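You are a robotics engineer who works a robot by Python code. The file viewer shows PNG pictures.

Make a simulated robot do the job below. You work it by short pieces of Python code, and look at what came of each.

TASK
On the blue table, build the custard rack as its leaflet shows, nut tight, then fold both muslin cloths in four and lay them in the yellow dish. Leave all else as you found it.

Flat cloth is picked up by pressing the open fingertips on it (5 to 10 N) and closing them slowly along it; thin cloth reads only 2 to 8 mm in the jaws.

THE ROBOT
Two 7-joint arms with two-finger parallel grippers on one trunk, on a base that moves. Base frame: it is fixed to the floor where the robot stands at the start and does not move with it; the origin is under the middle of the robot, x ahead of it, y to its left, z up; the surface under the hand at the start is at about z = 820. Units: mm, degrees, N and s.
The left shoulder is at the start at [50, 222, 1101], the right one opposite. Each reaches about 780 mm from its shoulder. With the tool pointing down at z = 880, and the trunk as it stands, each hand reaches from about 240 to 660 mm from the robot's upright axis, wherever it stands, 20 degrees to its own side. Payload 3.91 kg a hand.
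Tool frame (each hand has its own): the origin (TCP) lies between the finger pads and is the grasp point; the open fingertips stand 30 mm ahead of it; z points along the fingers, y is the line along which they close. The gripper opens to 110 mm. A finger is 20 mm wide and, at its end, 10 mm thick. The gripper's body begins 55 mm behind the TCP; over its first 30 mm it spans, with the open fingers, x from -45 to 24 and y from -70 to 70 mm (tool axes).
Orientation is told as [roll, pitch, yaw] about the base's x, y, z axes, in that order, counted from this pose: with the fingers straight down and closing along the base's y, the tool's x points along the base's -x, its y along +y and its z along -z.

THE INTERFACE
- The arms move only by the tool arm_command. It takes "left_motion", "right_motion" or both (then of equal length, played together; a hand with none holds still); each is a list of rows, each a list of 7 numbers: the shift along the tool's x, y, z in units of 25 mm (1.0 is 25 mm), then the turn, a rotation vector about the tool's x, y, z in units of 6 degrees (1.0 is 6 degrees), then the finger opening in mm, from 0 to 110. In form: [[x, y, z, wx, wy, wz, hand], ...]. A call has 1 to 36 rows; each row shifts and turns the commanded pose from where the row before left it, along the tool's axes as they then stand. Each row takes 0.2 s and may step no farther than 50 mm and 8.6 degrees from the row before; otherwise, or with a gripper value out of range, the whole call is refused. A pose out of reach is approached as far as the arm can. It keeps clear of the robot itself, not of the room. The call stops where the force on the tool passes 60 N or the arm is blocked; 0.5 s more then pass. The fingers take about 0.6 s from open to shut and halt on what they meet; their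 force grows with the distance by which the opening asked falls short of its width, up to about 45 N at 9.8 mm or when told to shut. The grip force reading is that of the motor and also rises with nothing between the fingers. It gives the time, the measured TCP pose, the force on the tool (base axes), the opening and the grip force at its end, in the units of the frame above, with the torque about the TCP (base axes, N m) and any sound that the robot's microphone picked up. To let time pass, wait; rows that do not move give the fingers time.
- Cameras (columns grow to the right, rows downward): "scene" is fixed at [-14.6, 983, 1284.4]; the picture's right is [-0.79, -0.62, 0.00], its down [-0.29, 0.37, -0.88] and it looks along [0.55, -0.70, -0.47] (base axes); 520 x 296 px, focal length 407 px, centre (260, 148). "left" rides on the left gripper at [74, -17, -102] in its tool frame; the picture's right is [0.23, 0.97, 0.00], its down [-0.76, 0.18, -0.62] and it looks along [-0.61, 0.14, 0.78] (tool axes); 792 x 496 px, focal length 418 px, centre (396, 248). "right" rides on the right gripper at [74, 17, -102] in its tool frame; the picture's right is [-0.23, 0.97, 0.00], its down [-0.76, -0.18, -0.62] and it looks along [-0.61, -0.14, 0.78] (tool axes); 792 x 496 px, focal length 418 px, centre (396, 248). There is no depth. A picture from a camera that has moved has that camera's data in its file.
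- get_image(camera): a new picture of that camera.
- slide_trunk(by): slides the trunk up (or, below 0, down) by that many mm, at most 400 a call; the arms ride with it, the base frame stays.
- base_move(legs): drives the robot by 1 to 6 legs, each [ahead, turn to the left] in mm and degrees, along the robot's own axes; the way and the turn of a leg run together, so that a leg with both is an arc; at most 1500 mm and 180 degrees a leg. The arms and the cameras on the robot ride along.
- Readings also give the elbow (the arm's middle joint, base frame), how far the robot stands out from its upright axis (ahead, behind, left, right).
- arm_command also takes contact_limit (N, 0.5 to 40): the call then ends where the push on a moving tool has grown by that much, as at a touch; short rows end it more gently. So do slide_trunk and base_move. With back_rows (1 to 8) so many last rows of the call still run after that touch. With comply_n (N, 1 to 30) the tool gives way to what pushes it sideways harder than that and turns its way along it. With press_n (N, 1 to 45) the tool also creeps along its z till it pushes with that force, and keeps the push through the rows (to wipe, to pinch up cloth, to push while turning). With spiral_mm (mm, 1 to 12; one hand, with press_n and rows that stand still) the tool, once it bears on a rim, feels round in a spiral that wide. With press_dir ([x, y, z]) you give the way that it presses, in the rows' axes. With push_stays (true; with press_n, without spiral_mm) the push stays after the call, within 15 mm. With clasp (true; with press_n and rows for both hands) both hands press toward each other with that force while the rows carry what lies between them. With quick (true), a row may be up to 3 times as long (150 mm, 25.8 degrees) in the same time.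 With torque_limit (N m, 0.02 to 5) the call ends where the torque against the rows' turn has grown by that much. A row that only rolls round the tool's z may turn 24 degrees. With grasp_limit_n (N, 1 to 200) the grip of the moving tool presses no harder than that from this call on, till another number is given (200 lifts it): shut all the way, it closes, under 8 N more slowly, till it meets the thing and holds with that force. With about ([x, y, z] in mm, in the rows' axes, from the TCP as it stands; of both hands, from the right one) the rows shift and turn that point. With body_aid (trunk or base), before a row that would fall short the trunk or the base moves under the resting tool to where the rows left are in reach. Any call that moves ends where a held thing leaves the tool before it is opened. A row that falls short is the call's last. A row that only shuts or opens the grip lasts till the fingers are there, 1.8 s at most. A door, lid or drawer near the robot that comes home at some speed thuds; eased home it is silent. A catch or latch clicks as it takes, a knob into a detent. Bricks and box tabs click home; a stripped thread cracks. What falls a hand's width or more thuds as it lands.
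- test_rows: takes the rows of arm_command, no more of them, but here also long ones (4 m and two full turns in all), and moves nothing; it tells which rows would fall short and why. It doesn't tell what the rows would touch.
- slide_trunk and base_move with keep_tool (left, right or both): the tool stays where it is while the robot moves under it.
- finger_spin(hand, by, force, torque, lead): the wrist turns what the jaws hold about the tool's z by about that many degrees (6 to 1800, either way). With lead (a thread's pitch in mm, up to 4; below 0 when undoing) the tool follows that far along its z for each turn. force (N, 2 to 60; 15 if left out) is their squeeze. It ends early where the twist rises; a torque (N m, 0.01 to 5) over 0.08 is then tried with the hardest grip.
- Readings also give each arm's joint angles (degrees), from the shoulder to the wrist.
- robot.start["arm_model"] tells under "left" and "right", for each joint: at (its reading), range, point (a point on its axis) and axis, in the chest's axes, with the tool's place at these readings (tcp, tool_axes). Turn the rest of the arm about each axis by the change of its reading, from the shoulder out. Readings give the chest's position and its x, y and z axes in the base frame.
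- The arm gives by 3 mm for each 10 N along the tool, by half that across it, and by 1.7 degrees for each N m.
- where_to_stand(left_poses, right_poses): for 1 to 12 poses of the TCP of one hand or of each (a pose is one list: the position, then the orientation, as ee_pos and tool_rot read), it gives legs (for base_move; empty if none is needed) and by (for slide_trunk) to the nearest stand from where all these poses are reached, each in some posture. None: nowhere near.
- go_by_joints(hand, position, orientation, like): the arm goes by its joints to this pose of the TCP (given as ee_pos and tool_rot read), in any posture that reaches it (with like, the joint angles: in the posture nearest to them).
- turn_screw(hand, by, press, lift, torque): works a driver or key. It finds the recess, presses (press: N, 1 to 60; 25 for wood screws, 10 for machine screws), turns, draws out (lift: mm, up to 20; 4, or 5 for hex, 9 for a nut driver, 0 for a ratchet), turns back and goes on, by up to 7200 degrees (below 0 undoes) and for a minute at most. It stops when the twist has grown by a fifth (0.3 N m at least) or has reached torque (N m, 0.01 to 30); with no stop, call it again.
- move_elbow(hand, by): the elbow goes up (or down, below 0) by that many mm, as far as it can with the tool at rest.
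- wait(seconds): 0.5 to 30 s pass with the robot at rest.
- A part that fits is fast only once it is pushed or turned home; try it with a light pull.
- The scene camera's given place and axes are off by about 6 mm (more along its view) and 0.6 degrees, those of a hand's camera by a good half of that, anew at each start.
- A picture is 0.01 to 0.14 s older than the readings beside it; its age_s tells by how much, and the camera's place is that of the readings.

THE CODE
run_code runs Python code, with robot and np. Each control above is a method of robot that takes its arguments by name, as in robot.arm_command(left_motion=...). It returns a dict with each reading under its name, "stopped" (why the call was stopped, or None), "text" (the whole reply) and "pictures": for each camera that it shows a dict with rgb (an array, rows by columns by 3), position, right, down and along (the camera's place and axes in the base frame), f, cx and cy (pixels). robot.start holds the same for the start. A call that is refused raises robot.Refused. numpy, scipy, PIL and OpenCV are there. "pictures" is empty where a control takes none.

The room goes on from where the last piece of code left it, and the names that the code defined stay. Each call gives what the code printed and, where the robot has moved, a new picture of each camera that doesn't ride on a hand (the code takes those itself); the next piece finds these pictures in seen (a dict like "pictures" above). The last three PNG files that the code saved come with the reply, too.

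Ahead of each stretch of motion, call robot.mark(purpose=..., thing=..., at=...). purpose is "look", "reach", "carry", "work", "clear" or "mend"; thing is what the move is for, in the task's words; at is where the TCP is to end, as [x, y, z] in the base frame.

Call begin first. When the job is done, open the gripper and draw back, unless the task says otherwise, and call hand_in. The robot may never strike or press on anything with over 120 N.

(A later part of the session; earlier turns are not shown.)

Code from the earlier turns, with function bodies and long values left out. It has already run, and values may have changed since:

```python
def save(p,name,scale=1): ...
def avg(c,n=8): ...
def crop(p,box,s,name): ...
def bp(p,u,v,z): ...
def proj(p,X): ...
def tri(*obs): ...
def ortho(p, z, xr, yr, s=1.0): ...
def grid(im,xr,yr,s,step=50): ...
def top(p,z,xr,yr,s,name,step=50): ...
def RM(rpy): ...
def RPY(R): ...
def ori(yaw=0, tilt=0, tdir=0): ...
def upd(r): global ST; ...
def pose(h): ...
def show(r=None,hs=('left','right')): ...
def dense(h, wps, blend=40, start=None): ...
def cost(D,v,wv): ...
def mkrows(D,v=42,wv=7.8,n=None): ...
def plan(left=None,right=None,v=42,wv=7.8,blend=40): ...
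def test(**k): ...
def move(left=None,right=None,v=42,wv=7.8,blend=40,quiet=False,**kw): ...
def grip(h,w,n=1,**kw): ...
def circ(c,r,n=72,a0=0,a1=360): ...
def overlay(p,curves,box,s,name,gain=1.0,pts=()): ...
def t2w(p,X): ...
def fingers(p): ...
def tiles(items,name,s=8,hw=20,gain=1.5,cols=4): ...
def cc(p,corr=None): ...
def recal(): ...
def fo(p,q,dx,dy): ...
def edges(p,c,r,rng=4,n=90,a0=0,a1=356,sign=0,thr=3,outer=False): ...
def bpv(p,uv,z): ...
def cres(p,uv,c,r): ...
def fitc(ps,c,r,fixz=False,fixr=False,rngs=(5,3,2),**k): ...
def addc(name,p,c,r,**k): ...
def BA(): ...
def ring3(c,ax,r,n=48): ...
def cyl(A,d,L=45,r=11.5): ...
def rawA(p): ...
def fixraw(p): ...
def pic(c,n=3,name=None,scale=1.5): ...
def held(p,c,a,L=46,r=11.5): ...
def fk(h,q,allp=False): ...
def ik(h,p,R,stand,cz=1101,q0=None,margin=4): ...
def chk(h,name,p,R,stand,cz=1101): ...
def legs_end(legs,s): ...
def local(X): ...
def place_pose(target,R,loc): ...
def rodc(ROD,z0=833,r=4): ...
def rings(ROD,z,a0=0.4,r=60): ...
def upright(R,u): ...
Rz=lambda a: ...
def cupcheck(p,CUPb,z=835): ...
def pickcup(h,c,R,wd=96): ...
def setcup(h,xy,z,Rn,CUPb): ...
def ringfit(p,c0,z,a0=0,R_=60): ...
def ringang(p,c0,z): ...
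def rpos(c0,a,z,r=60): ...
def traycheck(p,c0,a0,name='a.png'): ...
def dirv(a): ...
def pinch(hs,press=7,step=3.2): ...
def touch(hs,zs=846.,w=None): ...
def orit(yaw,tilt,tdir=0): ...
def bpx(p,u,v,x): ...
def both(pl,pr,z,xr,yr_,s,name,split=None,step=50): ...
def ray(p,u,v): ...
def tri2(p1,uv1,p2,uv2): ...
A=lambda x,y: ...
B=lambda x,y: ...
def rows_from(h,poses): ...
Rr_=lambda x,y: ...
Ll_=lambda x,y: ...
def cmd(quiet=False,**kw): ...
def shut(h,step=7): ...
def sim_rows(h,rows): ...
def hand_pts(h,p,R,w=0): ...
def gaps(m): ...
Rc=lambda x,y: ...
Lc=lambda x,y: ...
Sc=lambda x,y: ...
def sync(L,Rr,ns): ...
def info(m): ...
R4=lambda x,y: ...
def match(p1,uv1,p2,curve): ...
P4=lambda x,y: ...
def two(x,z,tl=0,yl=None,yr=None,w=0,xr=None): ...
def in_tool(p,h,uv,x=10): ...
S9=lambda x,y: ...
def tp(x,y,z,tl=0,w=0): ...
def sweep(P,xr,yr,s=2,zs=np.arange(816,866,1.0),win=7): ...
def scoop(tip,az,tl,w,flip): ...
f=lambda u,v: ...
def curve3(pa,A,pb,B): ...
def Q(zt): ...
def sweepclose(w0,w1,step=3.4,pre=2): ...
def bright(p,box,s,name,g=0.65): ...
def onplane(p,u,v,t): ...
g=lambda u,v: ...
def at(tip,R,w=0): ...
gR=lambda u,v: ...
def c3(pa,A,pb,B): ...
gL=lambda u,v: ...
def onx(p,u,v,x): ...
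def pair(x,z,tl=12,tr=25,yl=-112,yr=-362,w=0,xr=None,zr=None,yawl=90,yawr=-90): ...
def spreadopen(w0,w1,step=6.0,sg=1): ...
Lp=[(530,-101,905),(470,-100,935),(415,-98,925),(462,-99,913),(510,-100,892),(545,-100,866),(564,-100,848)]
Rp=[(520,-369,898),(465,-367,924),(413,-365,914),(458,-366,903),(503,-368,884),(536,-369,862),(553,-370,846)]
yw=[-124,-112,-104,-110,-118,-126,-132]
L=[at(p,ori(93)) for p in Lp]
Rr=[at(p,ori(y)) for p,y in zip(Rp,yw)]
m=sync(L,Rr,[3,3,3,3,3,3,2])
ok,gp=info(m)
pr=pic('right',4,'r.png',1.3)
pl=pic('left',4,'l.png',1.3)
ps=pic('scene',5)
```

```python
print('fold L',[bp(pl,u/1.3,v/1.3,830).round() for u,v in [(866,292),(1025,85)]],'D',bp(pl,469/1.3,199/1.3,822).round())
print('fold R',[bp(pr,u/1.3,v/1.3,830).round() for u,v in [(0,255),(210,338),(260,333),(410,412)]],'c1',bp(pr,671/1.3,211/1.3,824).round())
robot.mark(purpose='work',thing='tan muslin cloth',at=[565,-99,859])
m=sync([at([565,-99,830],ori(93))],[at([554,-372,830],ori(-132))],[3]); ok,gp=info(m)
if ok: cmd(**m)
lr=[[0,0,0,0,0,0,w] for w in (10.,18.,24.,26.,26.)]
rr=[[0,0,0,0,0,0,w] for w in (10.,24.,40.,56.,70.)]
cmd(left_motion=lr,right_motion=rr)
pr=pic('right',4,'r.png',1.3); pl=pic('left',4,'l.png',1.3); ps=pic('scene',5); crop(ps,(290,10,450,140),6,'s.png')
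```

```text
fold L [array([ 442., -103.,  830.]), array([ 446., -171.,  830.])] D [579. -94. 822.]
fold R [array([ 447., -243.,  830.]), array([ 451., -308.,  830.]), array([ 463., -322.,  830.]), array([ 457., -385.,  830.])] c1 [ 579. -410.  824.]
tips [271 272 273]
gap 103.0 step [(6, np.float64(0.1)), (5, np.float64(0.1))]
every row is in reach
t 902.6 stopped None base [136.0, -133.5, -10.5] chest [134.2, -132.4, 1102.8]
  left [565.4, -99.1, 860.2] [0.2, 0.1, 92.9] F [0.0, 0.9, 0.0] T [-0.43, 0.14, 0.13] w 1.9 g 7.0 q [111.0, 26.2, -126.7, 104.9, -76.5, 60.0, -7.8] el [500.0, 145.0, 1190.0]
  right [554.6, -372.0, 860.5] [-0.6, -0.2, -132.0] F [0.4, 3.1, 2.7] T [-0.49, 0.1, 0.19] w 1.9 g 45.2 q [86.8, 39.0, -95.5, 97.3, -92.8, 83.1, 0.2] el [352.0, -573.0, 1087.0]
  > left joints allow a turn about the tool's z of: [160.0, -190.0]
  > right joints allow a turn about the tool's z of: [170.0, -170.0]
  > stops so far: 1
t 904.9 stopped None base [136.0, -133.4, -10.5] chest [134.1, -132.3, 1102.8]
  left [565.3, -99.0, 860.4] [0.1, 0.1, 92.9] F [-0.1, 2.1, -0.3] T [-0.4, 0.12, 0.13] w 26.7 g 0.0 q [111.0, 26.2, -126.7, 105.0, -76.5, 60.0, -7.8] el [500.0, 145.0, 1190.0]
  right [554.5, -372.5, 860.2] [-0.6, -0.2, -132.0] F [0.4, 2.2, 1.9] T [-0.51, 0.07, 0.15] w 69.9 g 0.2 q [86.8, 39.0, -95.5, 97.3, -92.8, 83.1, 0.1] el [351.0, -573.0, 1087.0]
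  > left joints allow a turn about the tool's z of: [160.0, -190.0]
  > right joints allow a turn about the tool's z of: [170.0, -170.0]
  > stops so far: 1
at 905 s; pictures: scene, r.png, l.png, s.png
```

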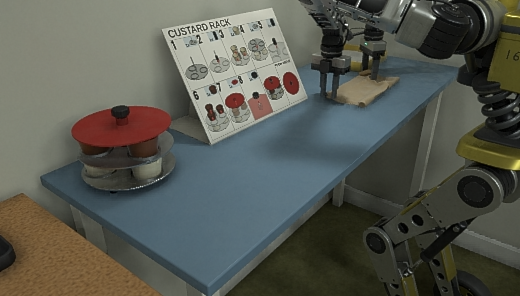

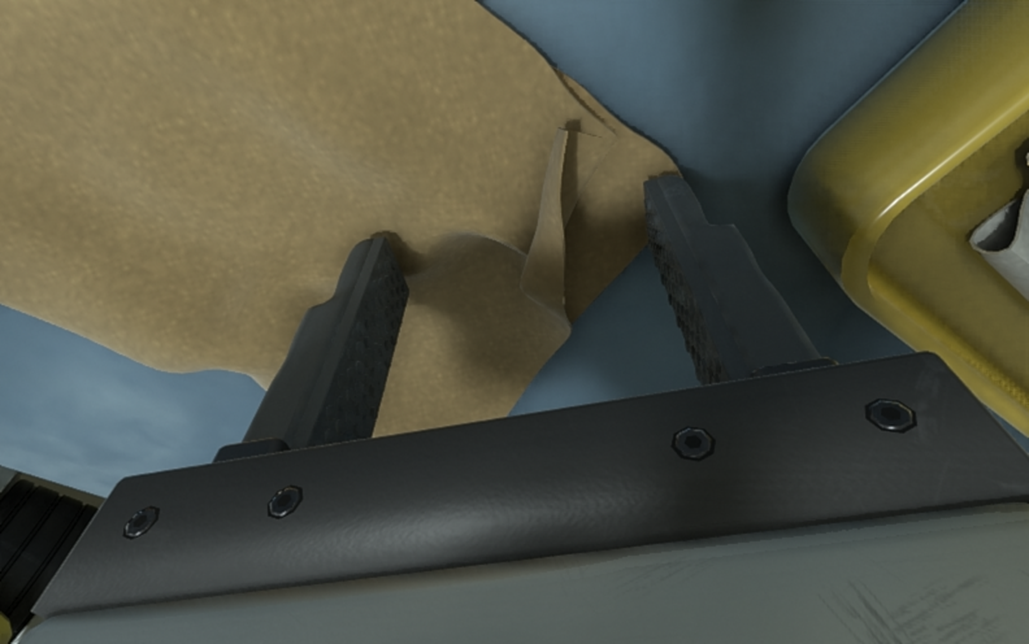

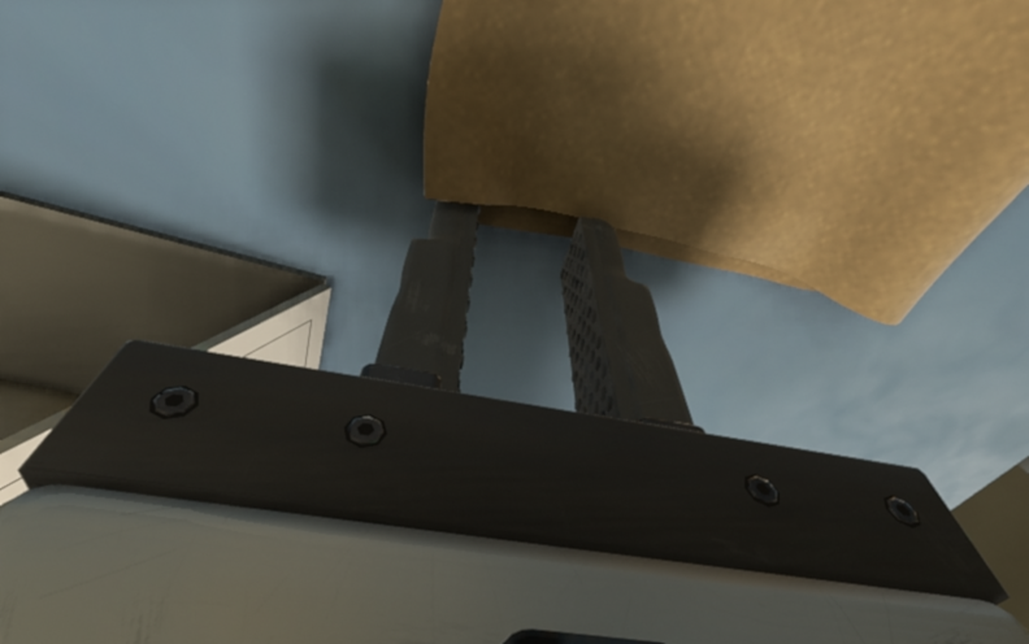

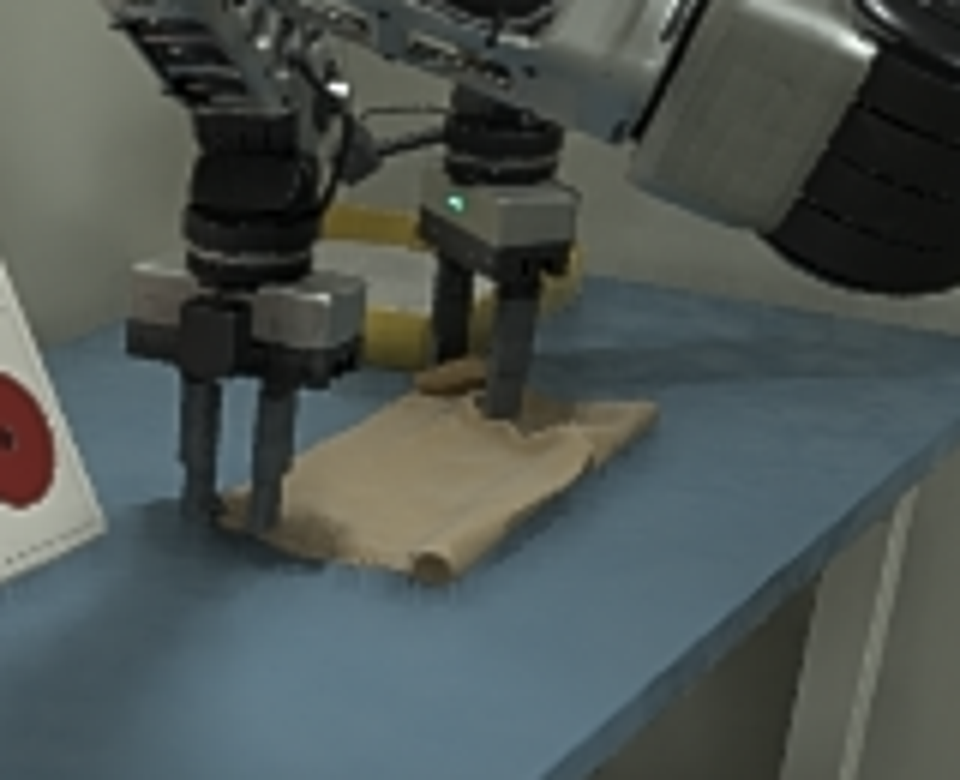

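```python
u=np.array([0.743,-0.669]); c0=np.array([554.5,-372.5])
robot.mark(purpose='work',thing='tan muslin cloth',at=[580,-396,858])
Rr=[at([*(c0+u*10),828.5],ori(-132),50),at([*(c0+u*36),828],ori(-132),18)]
L=[at([565,-80,836],ori(93),30),at([552,-66,880],ori(92),36)]
m=sync(L,Rr,[3,6]); ok,gp=info(m)
if ok: cmd(**m)
pr=pic('right',4,'r.png',1.3); pl=pic('left',4,'l.png',1.3); ps=pic('scene',5); crop(ps,(290,10,450,140),6,'s.png')
```

```text
tips [282 291 298 305 311 317 323 329 336]
gap 114.0 step [(8, np.float64(0.2)), (4, np.float64(0.2))]
every row is in reach
t 907.3 stopped None base [136.0, -133.5, -10.5] chest [134.1, -132.5, 1105.0]
  left [551.8, -66.0, 910.8] [-0.4, -0.1, 92.3] F [-2.6, 0.8, 0.1] T [-0.1, -0.29, -0.02] w 35.6 g 0.0 q [118.6, 34.4, -125.4, 112.9, -74.3, 65.2, -9.5] el [477.0, 188.0, 1217.0]
  right [581.3, -396.6, 858.4] [0.2, 0.0, -131.9] F [-0.6, 2.1, 0.9] T [-0.35, 0.25, 0.18] w 17.8 g 0.1 q [86.8, 38.3, -96.0, 89.9, -92.7, 82.0, -6.6] el [354.0, -570.0, 1089.0]
  > left joints allow a turn about the tool's z of: [160.0, -190.0]
  > right joints allow a turn about the tool's z of: [180.0, -160.0]
  > stops so far: 1
at 907 s; pictures: scene, r.png, l.png, s.png
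```

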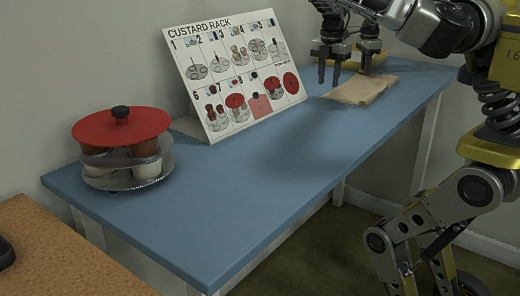

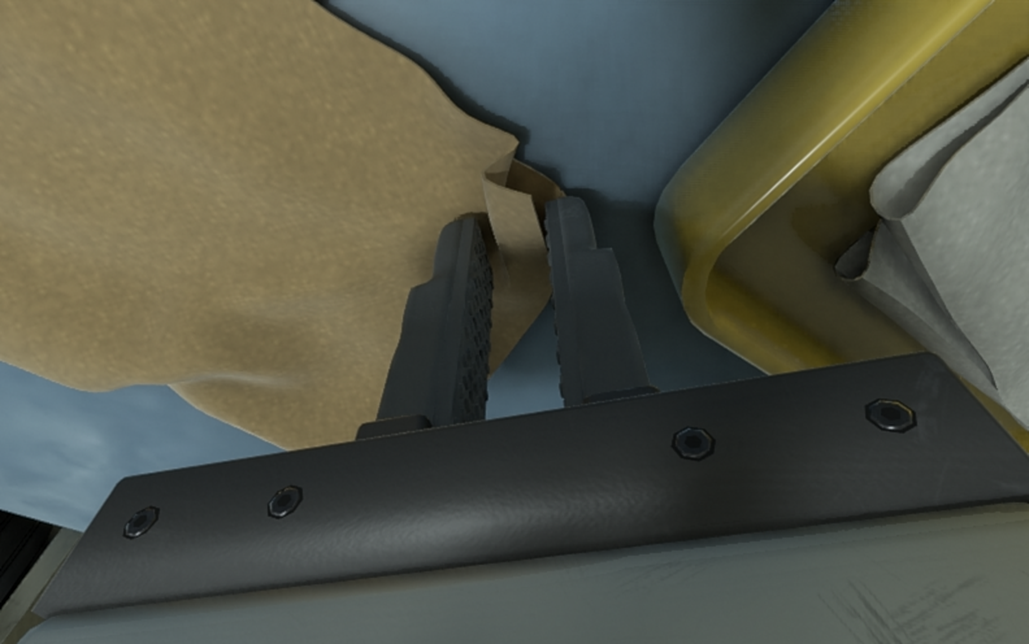

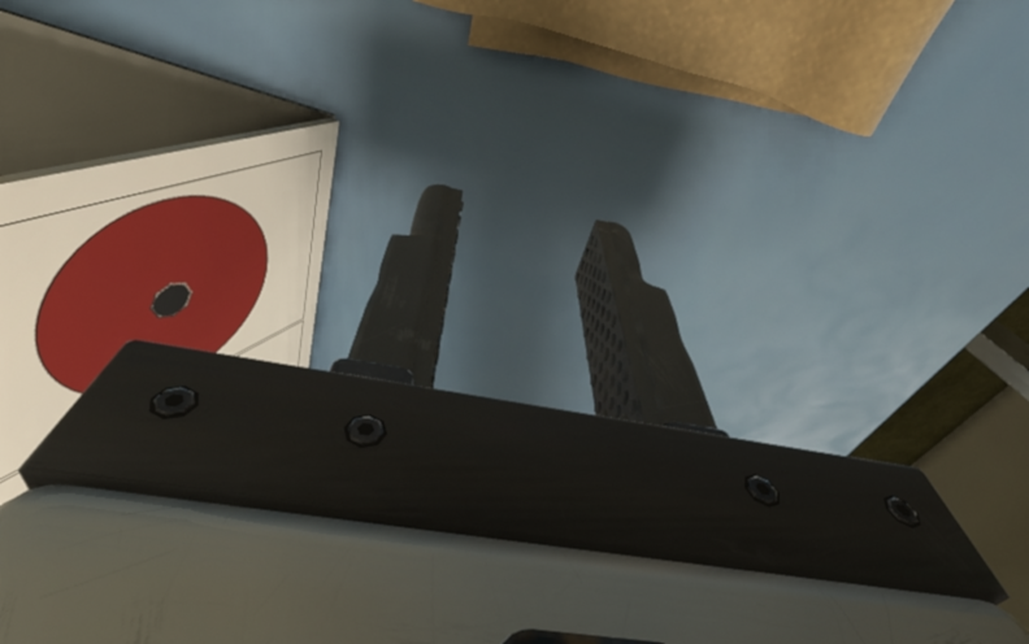

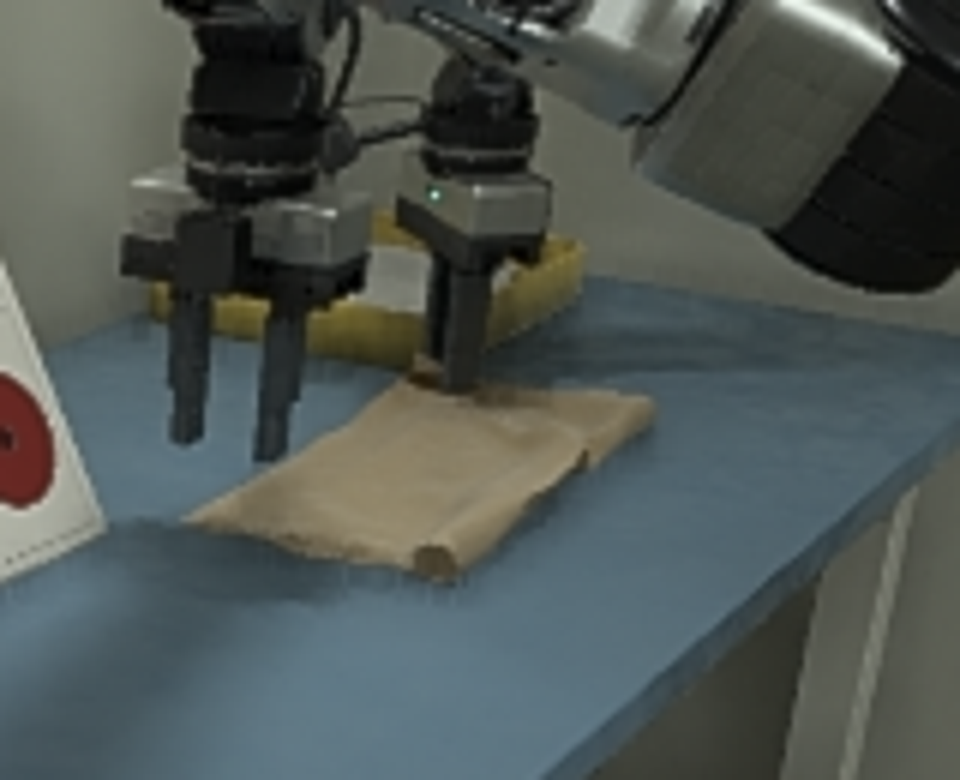

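```python
robot.mark(purpose='reach',thing='tan muslin cloth',at=[565,-262,1020])
Rr=[at([583,-398,860],ori(-132),30),at([570,-265,990],ori(-178),90)]
L=[at([520,-20,960],ori(88),45),at([470,110,1010],ori(75,8,-80),54)]
m=plan(L,Rr,v=38); ok,gp=info(m)
if ok and gp>15: cmd(**m)
pr=pic('right',6,'r.png',1.3); top(pr,826,(400,640),(-460,-60),3,'a.png',step=20); ps=pic('scene',5); crop(ps,(290,10,450,140),6,'s.png')
```

```text
tips [346 350 350 354 362 370 379 385 389]
gap 175.0 step [(32, np.float64(3.3)), (28, np.float64(6.8))]
every row is in reach
t 909.8 stopped None base [136.0, -133.5, -10.5] chest [134.1, -132.3, 1103.4]
  left [470.4, 115.2, 1038.6] [-3.3, 7.3, 74.7] F [-0.8, 0.6, -1.5] T [-0.01, -0.22, 0.02] w 54.5 g 0.0 q [147.0, 85.6, -119.5, 130.9, -65.3, 100.3, -46.3] el [306.0, 362.0, 1132.0]
  right [569.7, -264.5, 1019.7] [0.0, 0.2, -177.9] F [-0.3, 1.1, -1.5] T [-0.17, -0.1, -0.14] w 89.6 g 0.2 q [104.2, 20.8, -89.1, 88.0, -77.0, 96.1, 55.5] el [399.0, -496.0, 1174.0]
  > left joints allow a turn about the tool's z of: [120.0, -220.0]
  > right joints allow a turn about the tool's z of: [120.0, -220.0]
  > stops so far: 1
at 910 s; pictures: scene, r.png, a.png, s.png
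```

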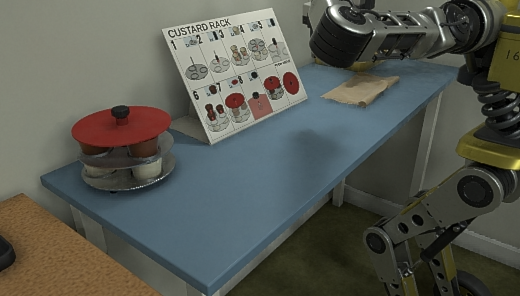

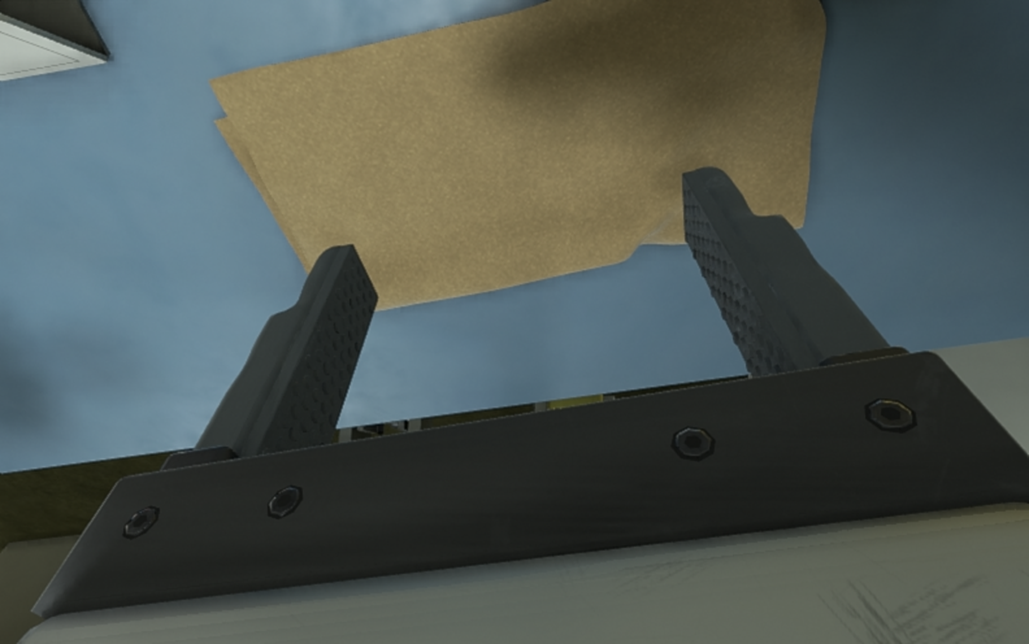

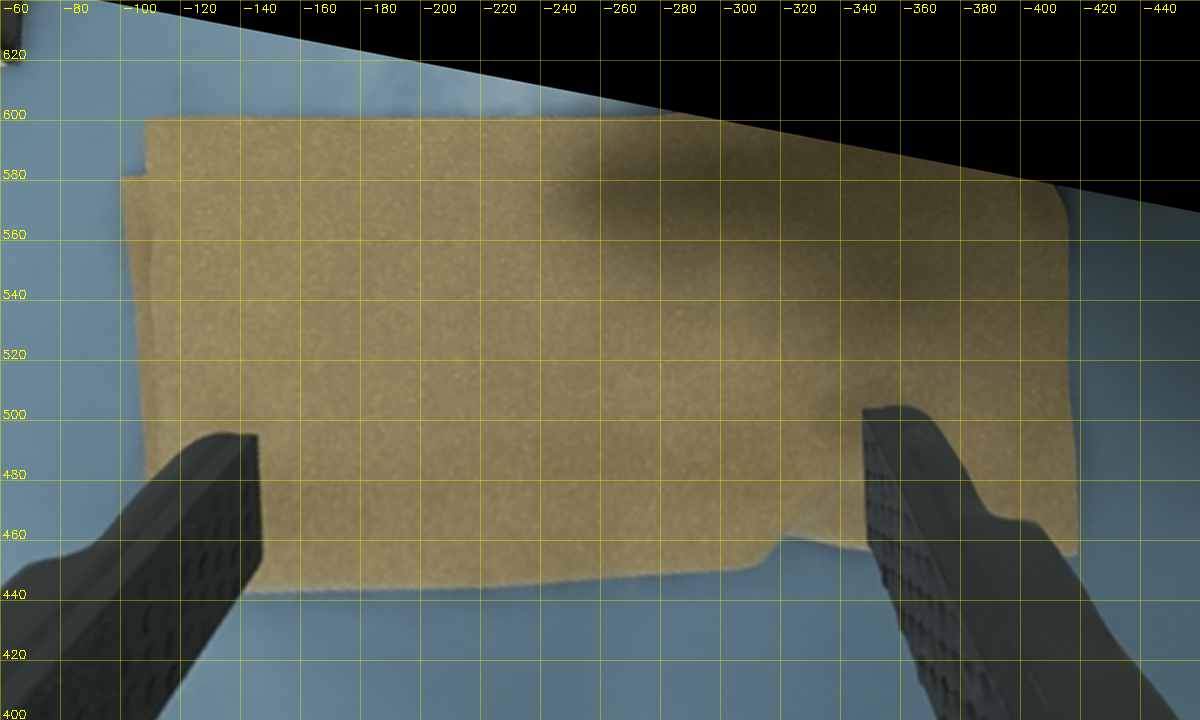

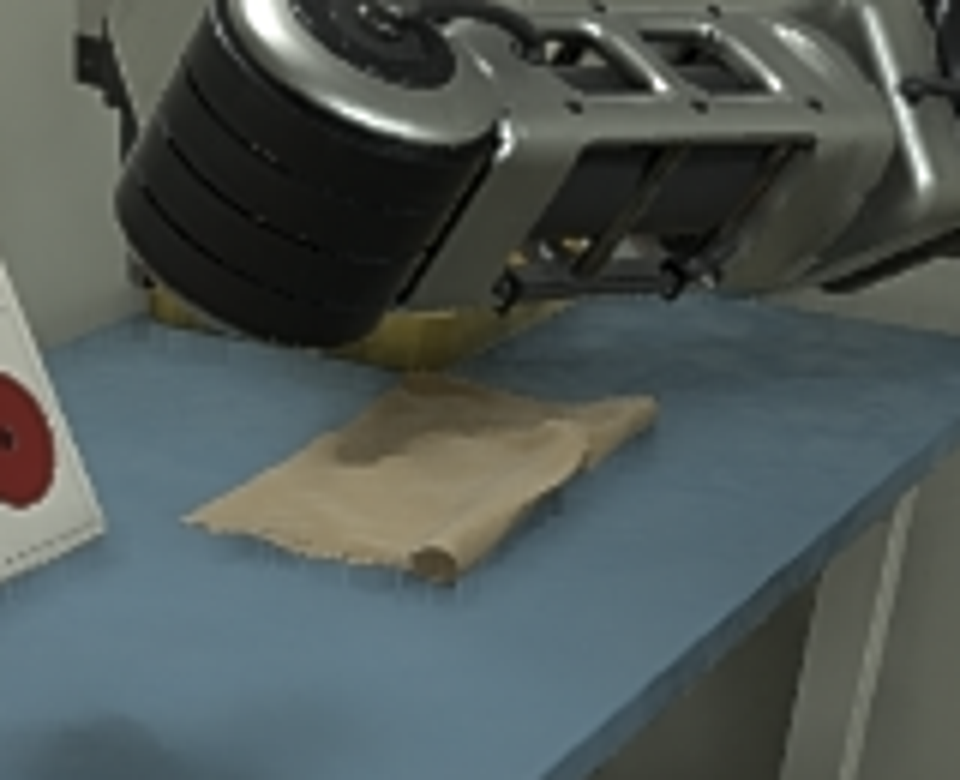

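```python
RM2=ori(-179.3); cm=[518,-261]
robot.mark(purpose='reach',thing='tan muslin cloth',at=[518,-261,854])
move(right=[at([*cm,880],RM2,90),at([*cm,836],RM2,90)],v=34,quiet=True)
r=move(right=[at([*cm,817],RM2,90)],v=3.5,contact_limit=5)
robot.mark(purpose='work',thing='tan muslin cloth',at=[518,-261,853])
r=pinch(['right'],press=9,step=3.4)
pr=pic('right',4,'r.png',1.3); ps=pic('scene',5); crop(ps,(290,10,450,140),6,'s.png')
```

```text
t 913.4 stopped stopped in row 7 (right hand): the force on the tool changed by as much as was asked; the commanded pose now lies on the row's line, as far along as the tool got base [136.0, -133.4, -10.5] chest [134.0, -132.3, 1103.4]
  right [517.8, -261.0, 851.6] [0.0, 0.3, -179.4] F [0.2, 0.9, 1.7] T [-0.15, 0.04, 0.27] w 89.6 g 0.0 q [88.4, 25.4, -99.9, 104.1, -94.3, 80.0, 68.2] el [396.0, -518.0, 1092.0]
  > right joints allow a turn about the tool's z of: [100.0, -240.0]
  > stops so far: 1
  > stopped in row 7 (right hand): the force on the tool changed by as much as was asked; the commanded pose now lies on the row's line, as far along as the tool got
t 939.4 stopped None base [136.0, -133.4, -10.5] chest [133.6, -132.0, 1103.4]
  right [518.3, -259.7, 851.5] [-0.3, 0.6, -179.4] F [0.2, 4.2, 9.1] T [-0.25, -0.1, 0.13] w 5.4 g 9.9 q [88.0, 25.5, -99.4, 104.1, -94.8, 80.0, 68.2] el [396.0, -518.0, 1090.0]
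  > right joints allow a turn about the tool's z of: [100.0, -240.0]
  > stops so far: 1
at 939 s; pictures: scene, r.png, s.png
```

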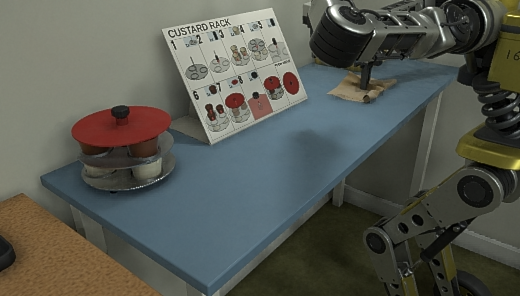

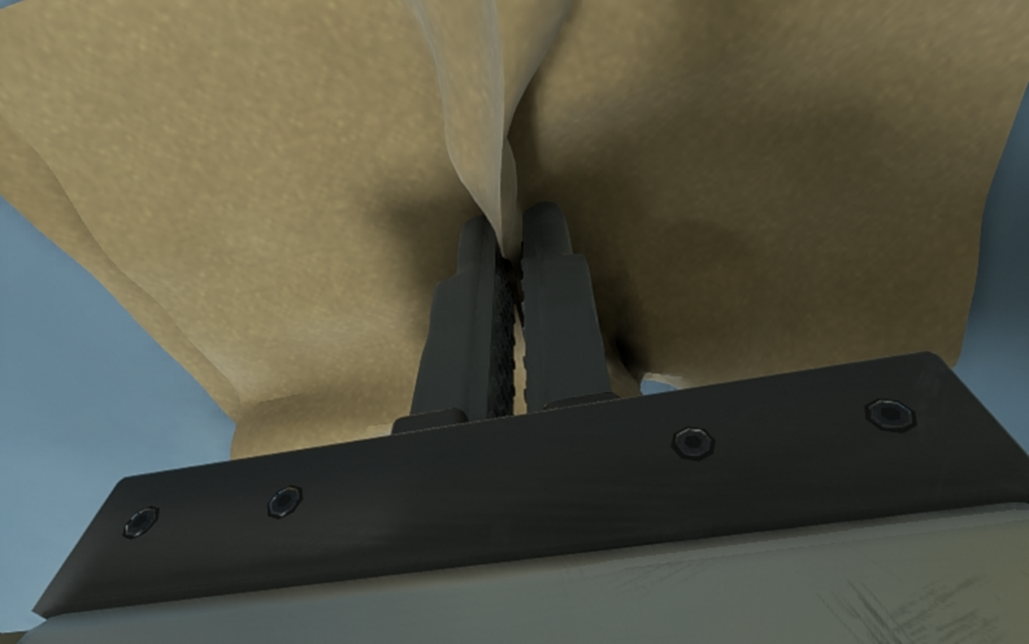

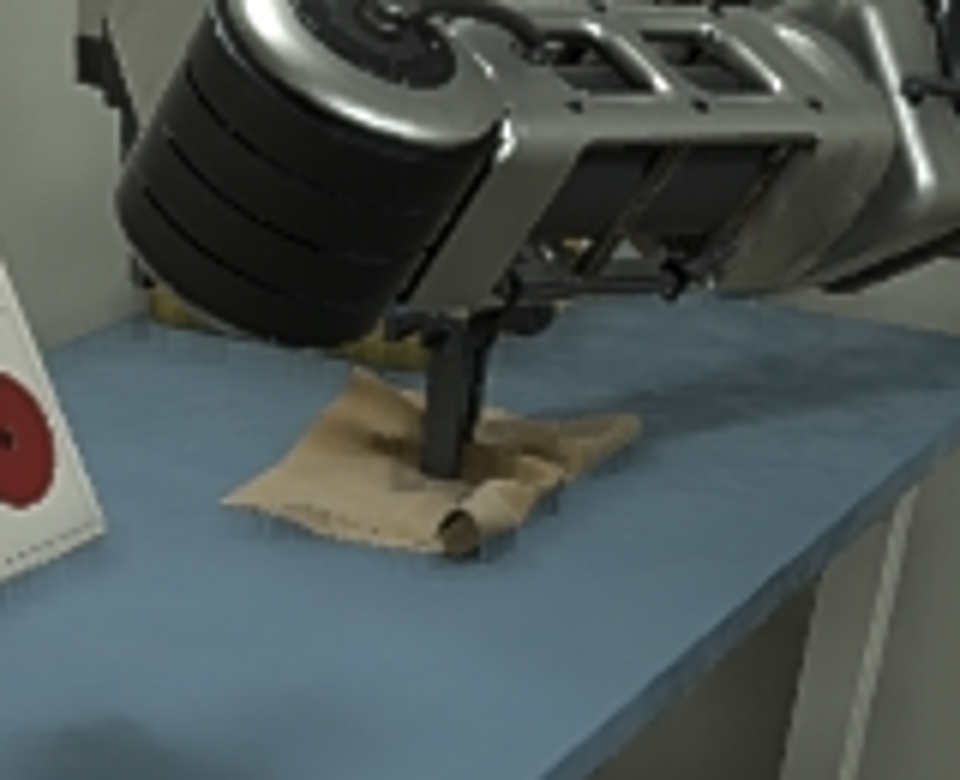

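```python
top(pr,823,(400,620),(-420,-100),3,'a.png',step=20)
pr=pic('right',8); bright(pr,(280,0,520,330),3,'b.png')
r=upd(robot.arm_command(right_motion=[[0,0,0,0,0,0,0]])); show(r,['right'])
```

```text
t 939.7 stopped None base [136.0, -133.4, -10.5] chest [133.6, -132.0, 1103.4]
  right [518.3, -259.7, 851.5] [-0.3, 0.6, -179.4] F [0.1, 4.3, 9.0] T [-0.27, -0.12, 0.13] w 5.4 g 9.3 q [88.0, 25.5, -99.4, 104.1, -94.8, 80.0, 68.2] el [396.0, -518.0, 1090.0]
  > right joints allow a turn about the tool's z of: [100.0, -240.0]
  > stops so far: 1
at 940 s; pictures: scene, a.png, b.png
```

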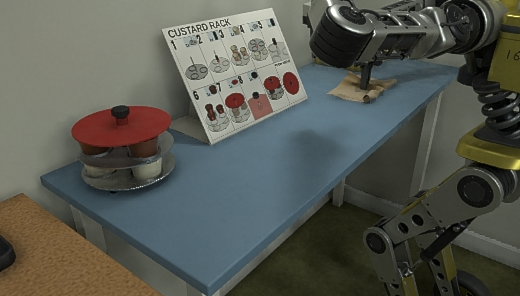

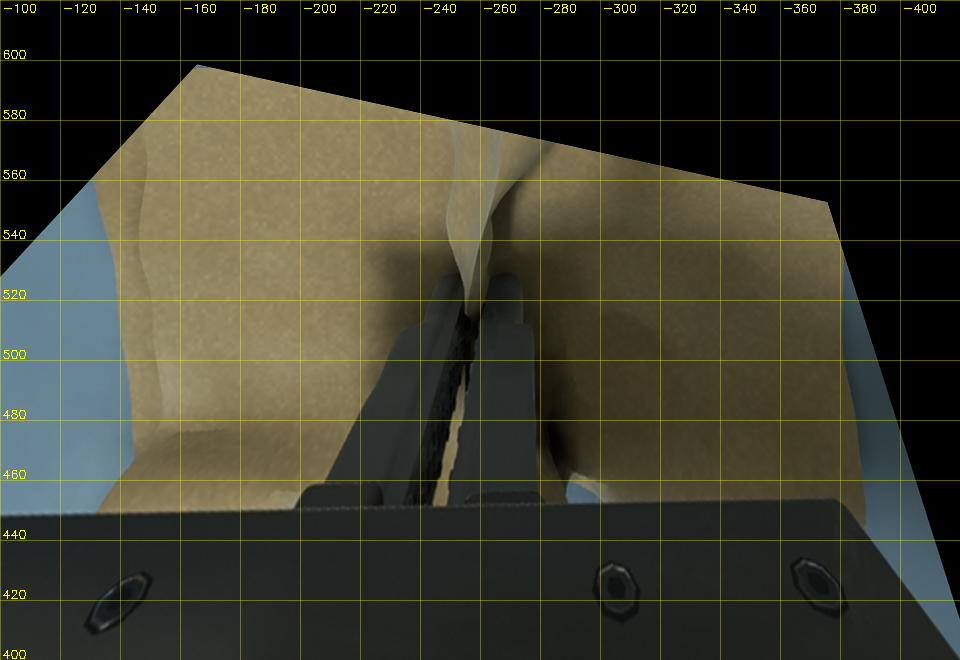

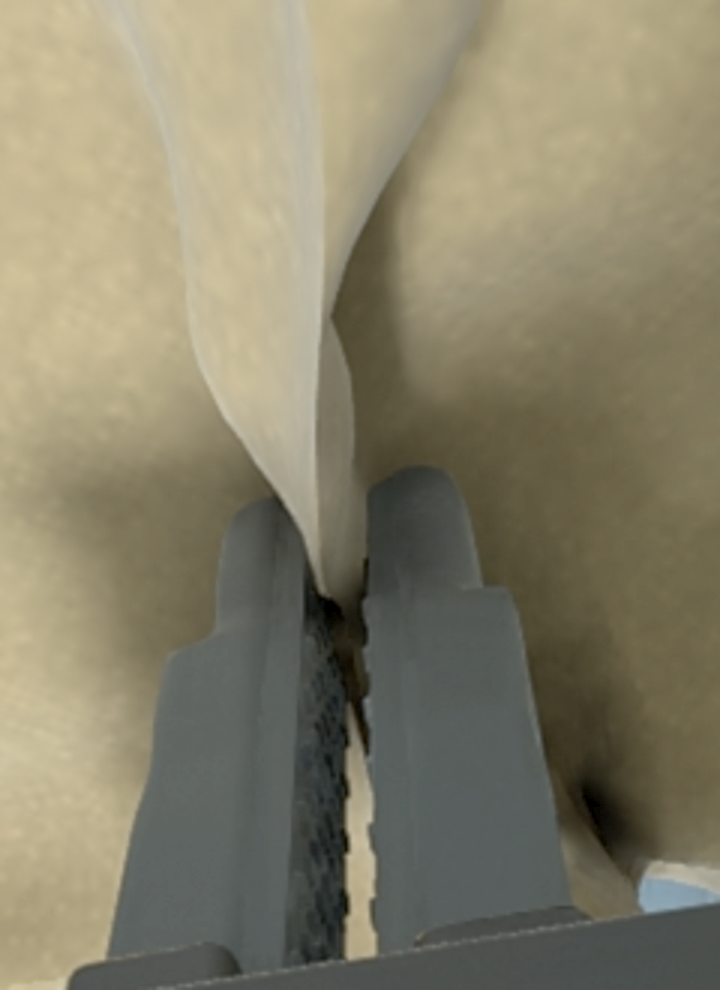

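```python
robot.mark(purpose='carry',thing='tan muslin cloth',at=[518,-260,1025])
r=move(right=[([518,-260,908],RM2,0)],v=13)
pr=pic('right',4,'r.png',1.3); ps=pic('scene',8); crop(ps,(320,40,420,120),10,'s.png')
```

```text
t 941.3 stopped None base [136.0, -133.4, -10.5] chest [134.1, -132.3, 1103.4]
  right [517.6, -260.8, 903.6] [0.4, -0.3, -179.4] F [1.0, 1.4, -1.2] T [-0.14, 0.25, -0.05] w 4.6 g 6.5 q [93.0, 25.7, -95.3, 104.9, -88.3, 86.0, 67.9] el [395.0, -519.0, 1116.0]
  > right joints allow a turn about the tool's z of: [100.0, -240.0]
  > stops so far: 1
at 941 s; pictures: scene, r.png, s.png
```

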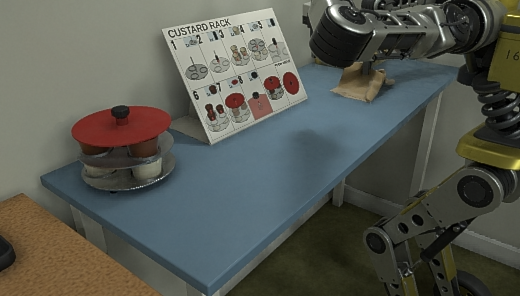

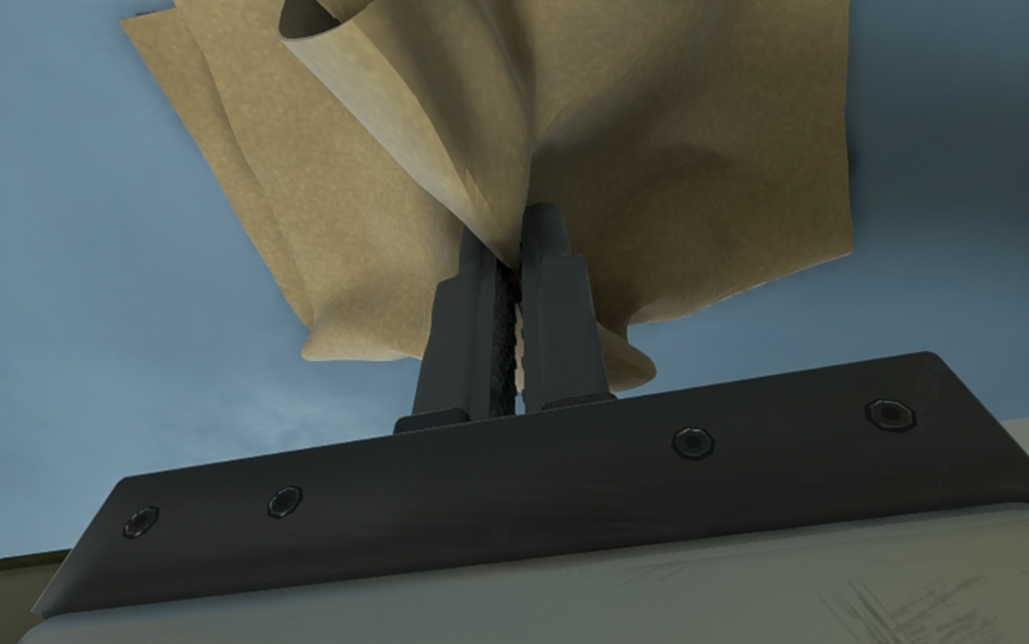

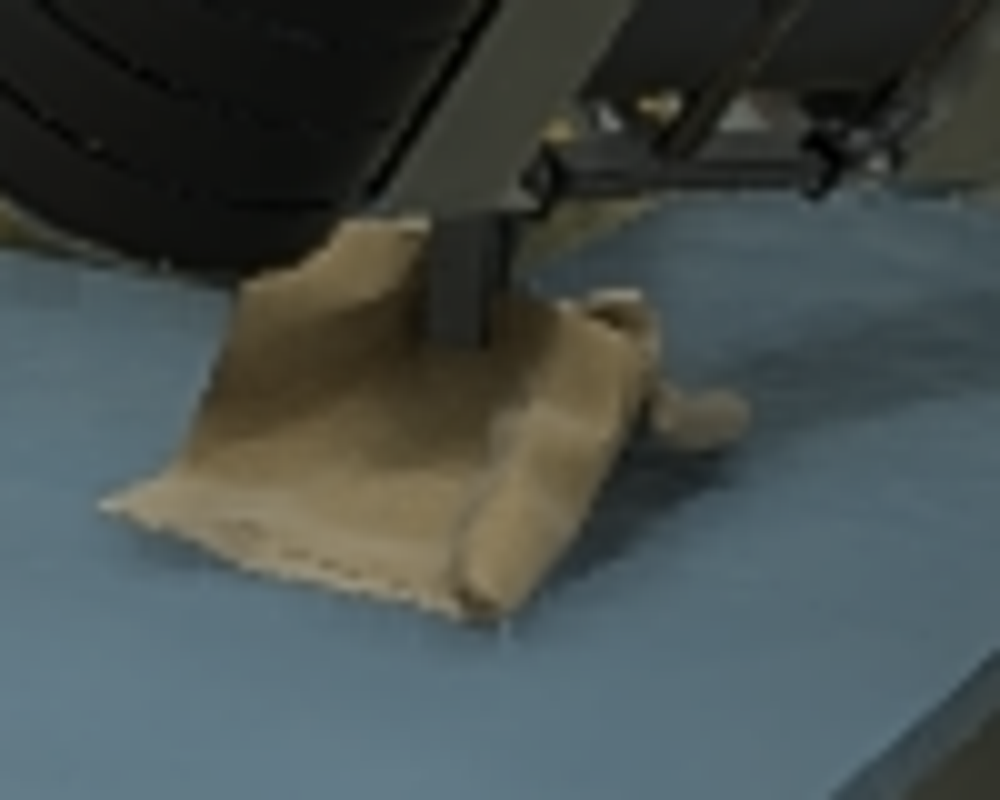

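```python
r=move(right=[([518,-260,955],RM2,0)],v=14)
pr=pic('right',3,'a.png',1.3)
print([bp(pr,u/1.3,v/1.3,822).round() for u,v in [(300,355)]])
ps=pic('scene',6); crop(ps,(320,40,420,120),10,'s.png')
```

```text
t 942.8 stopped None base [136.0, -133.4, -10.5] chest [134.1, -132.3, 1103.4]
  right [518.6, -259.9, 954.9] [0.1, 0.1, -179.4] F [0.5, 1.6, -2.2] T [-0.18, 0.3, -0.04] w 4.6 g 6.9 q [97.6, 25.9, -91.0, 104.4, -82.9, 90.5, 67.5] el [393.0, -520.0, 1140.0]
  > right joints allow a turn about the tool's z of: [130.0, -240.0]
  > stops so far: 1
[array([ 415., -108.,  822.])]
at 943 s; pictures: scene, a.png, s.png
```

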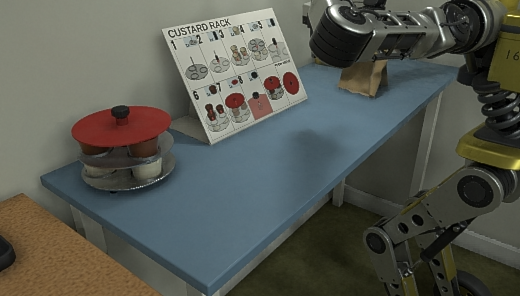

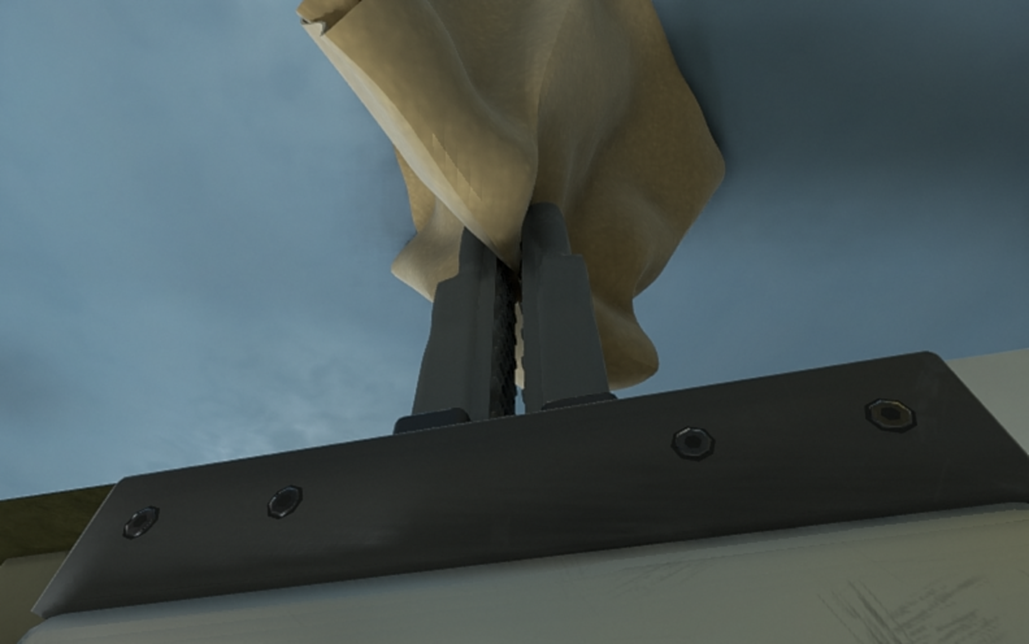

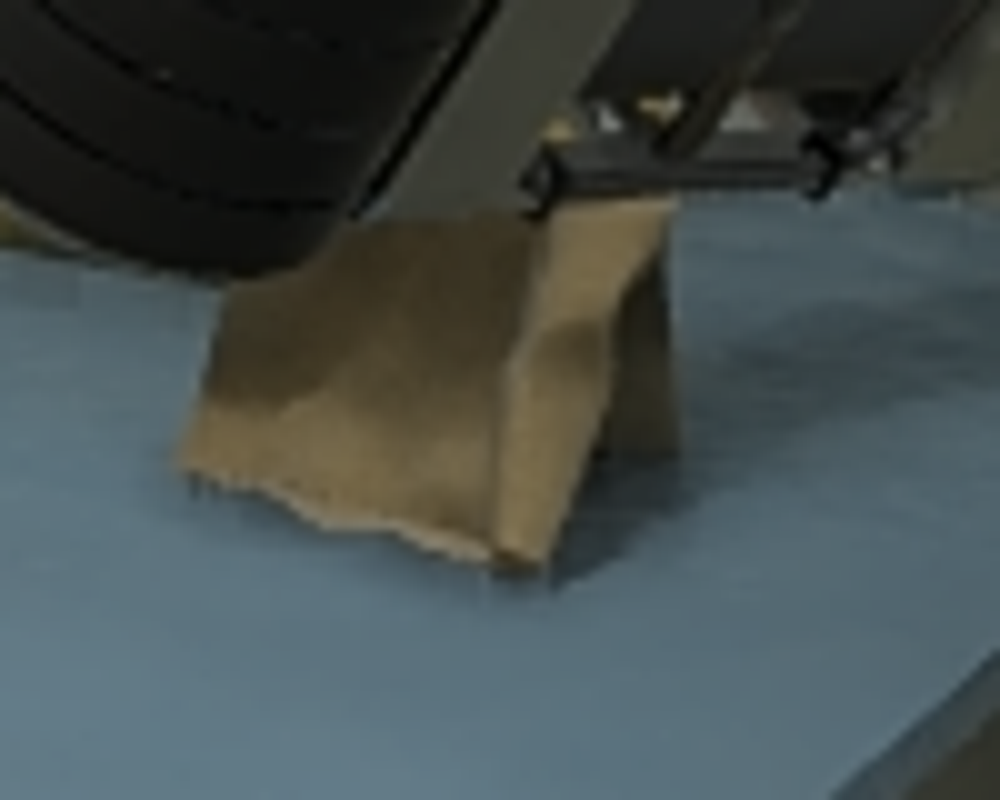

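```python
r=move(right=[([522,-265,1022],RM2,0)],v=16)
r=upd(robot.base_move(legs=[[50,0]])); show(r,['right','left'])
pr=pic('right',3,'a.png',1.3)
ps=pic('scene',6); crop(ps,(290,10,420,120),8,'s.png')
```

```text
t 944.4 stopped None base [136.0, -133.5, -10.5] chest [134.1, -132.3, 1103.4]
  right [521.9, -265.7, 1021.7] [0.0, 0.1, -179.4] F [-0.2, 1.5, -2.8] T [-0.34, 0.18, -0.09] w 4.6 g 6.8 q [103.7, 25.7, -86.0, 100.6, -76.0, 97.3, 65.3] el [387.0, -518.0, 1170.0]
  > right joints allow a turn about the tool's z of: [110.0, -230.0]
  > stops so far: 1
t 945.7 stopped None base [182.6, -141.5, -10.5] chest [183.1, -141.3, 1103.4]
  right [571.2, -274.3, 1021.7] [0.0, -0.4, -179.4] F [-0.7, 0.2, -1.4] T [0.06, -0.18, 0.08] w 4.6 g 6.9 q [103.6, 25.5, -86.0, 100.1, -75.7, 97.6, 65.0] el [437.0, -526.0, 1170.0]
  left [519.4, 106.1, 1038.4] [-3.2, 7.3, 74.7] F [-1.8, 1.2, -0.8] T [-0.09, -0.32, 0.03] w 54.5 g 0.0 q [147.0, 85.5, -119.5, 130.9, -65.3, 100.3, -46.2] el [355.0, 353.0, 1132.0]
  > stops so far: 1
at 947 s; pictures: scene, a.png, s.png
```

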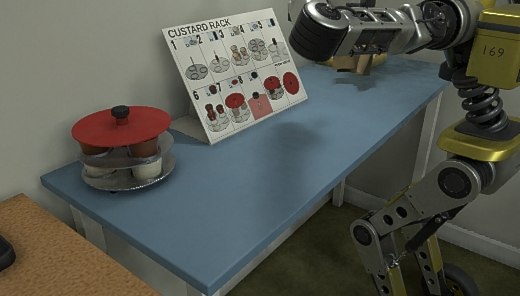

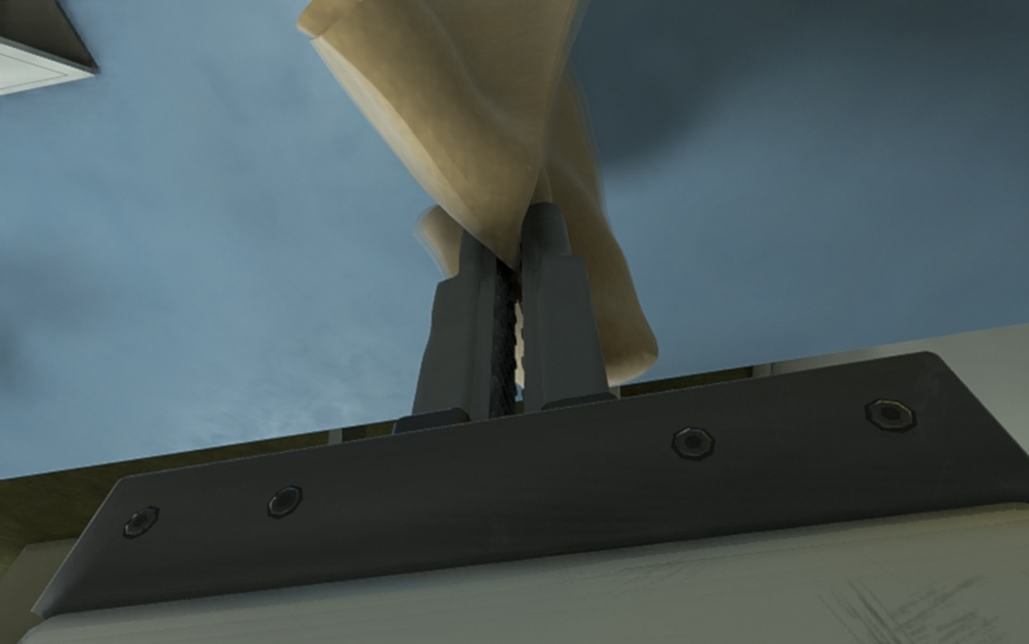

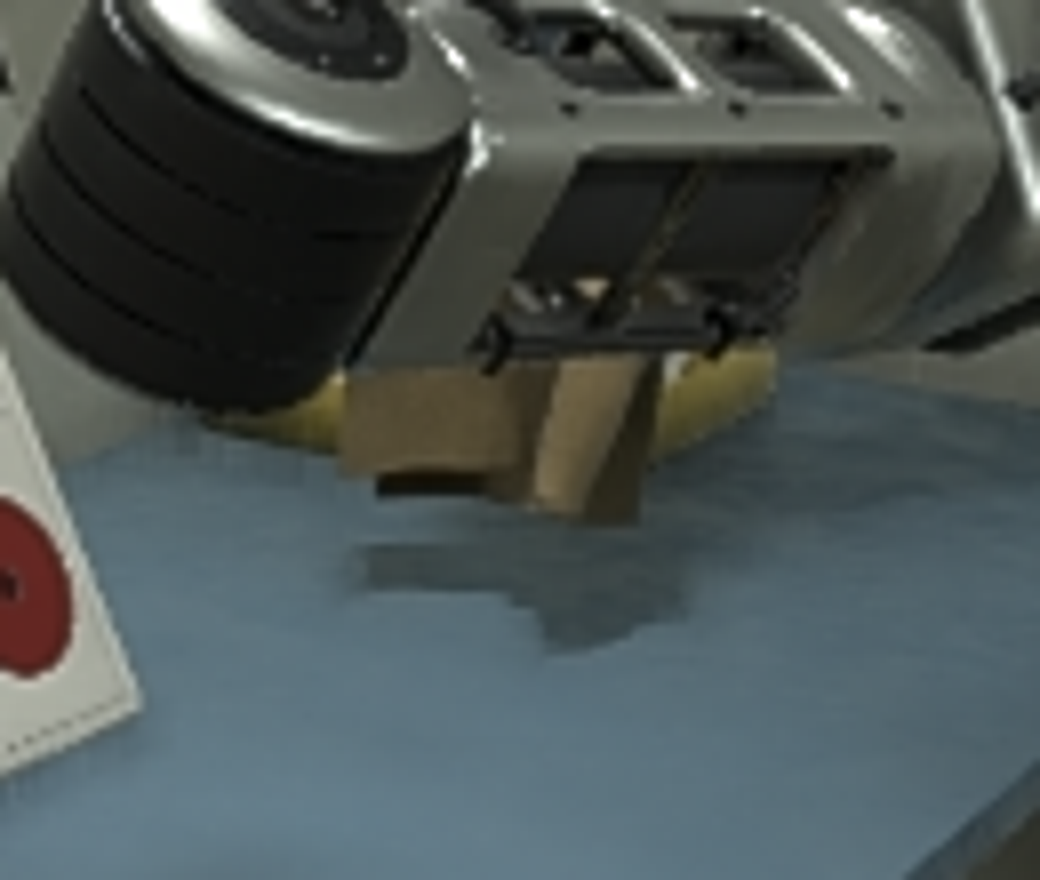

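```python
pr=pic('right',4,'a.png',1.3); ps=pic('scene',8); crop(ps,(320,40,390,90),14,'s.png')
for z in (990,1005,1020,1035): print(z,'+x end',bp(pr,300/1.3,25/1.3,z).round(),'-x end',bp(pr,650/1.3,365/1.3,z).round())
for z in (850,870,900): print(z,'left leg',bp(pr,418/1.3,225/1.3,z).round(),'right',bp(pr,580/1.3,90/1.3,z).round(),bp(pr,605/1.3,215/1.3,z).round())
print(tri((pr,420/1.3,225/1.3),(ps,290+555/8,10+512/8)))
```

```text
990 +x end [ 633. -239.  990.] -x end [ 514. -307.  990.]
1005 +x end [ 635. -245. 1005.] -x end [ 529. -305. 1005.]
1020 +x end [ 636. -251. 1020.] -x end [ 544. -304. 1020.]
1035 +x end [ 637. -256. 1035.] -x end [ 559. -302. 1035.]
850 left leg [ 512. -204.  850.] right [ 565. -304.  850.] [ 496. -308.  850.]
870 left leg [ 522. -211.  870.] right [ 571. -303.  870.] [ 507. -307.  870.]
900 left leg [ 537. -220.  900.] right [ 580. -301.  900.] [ 524. -305.  900.]
(array([ 524.6, -215.9,  880.5]), [np.float64(2.5863451579479237), np.float64(2.5863451579478762)])
at 947 s; pictures: a.png, s.png
```

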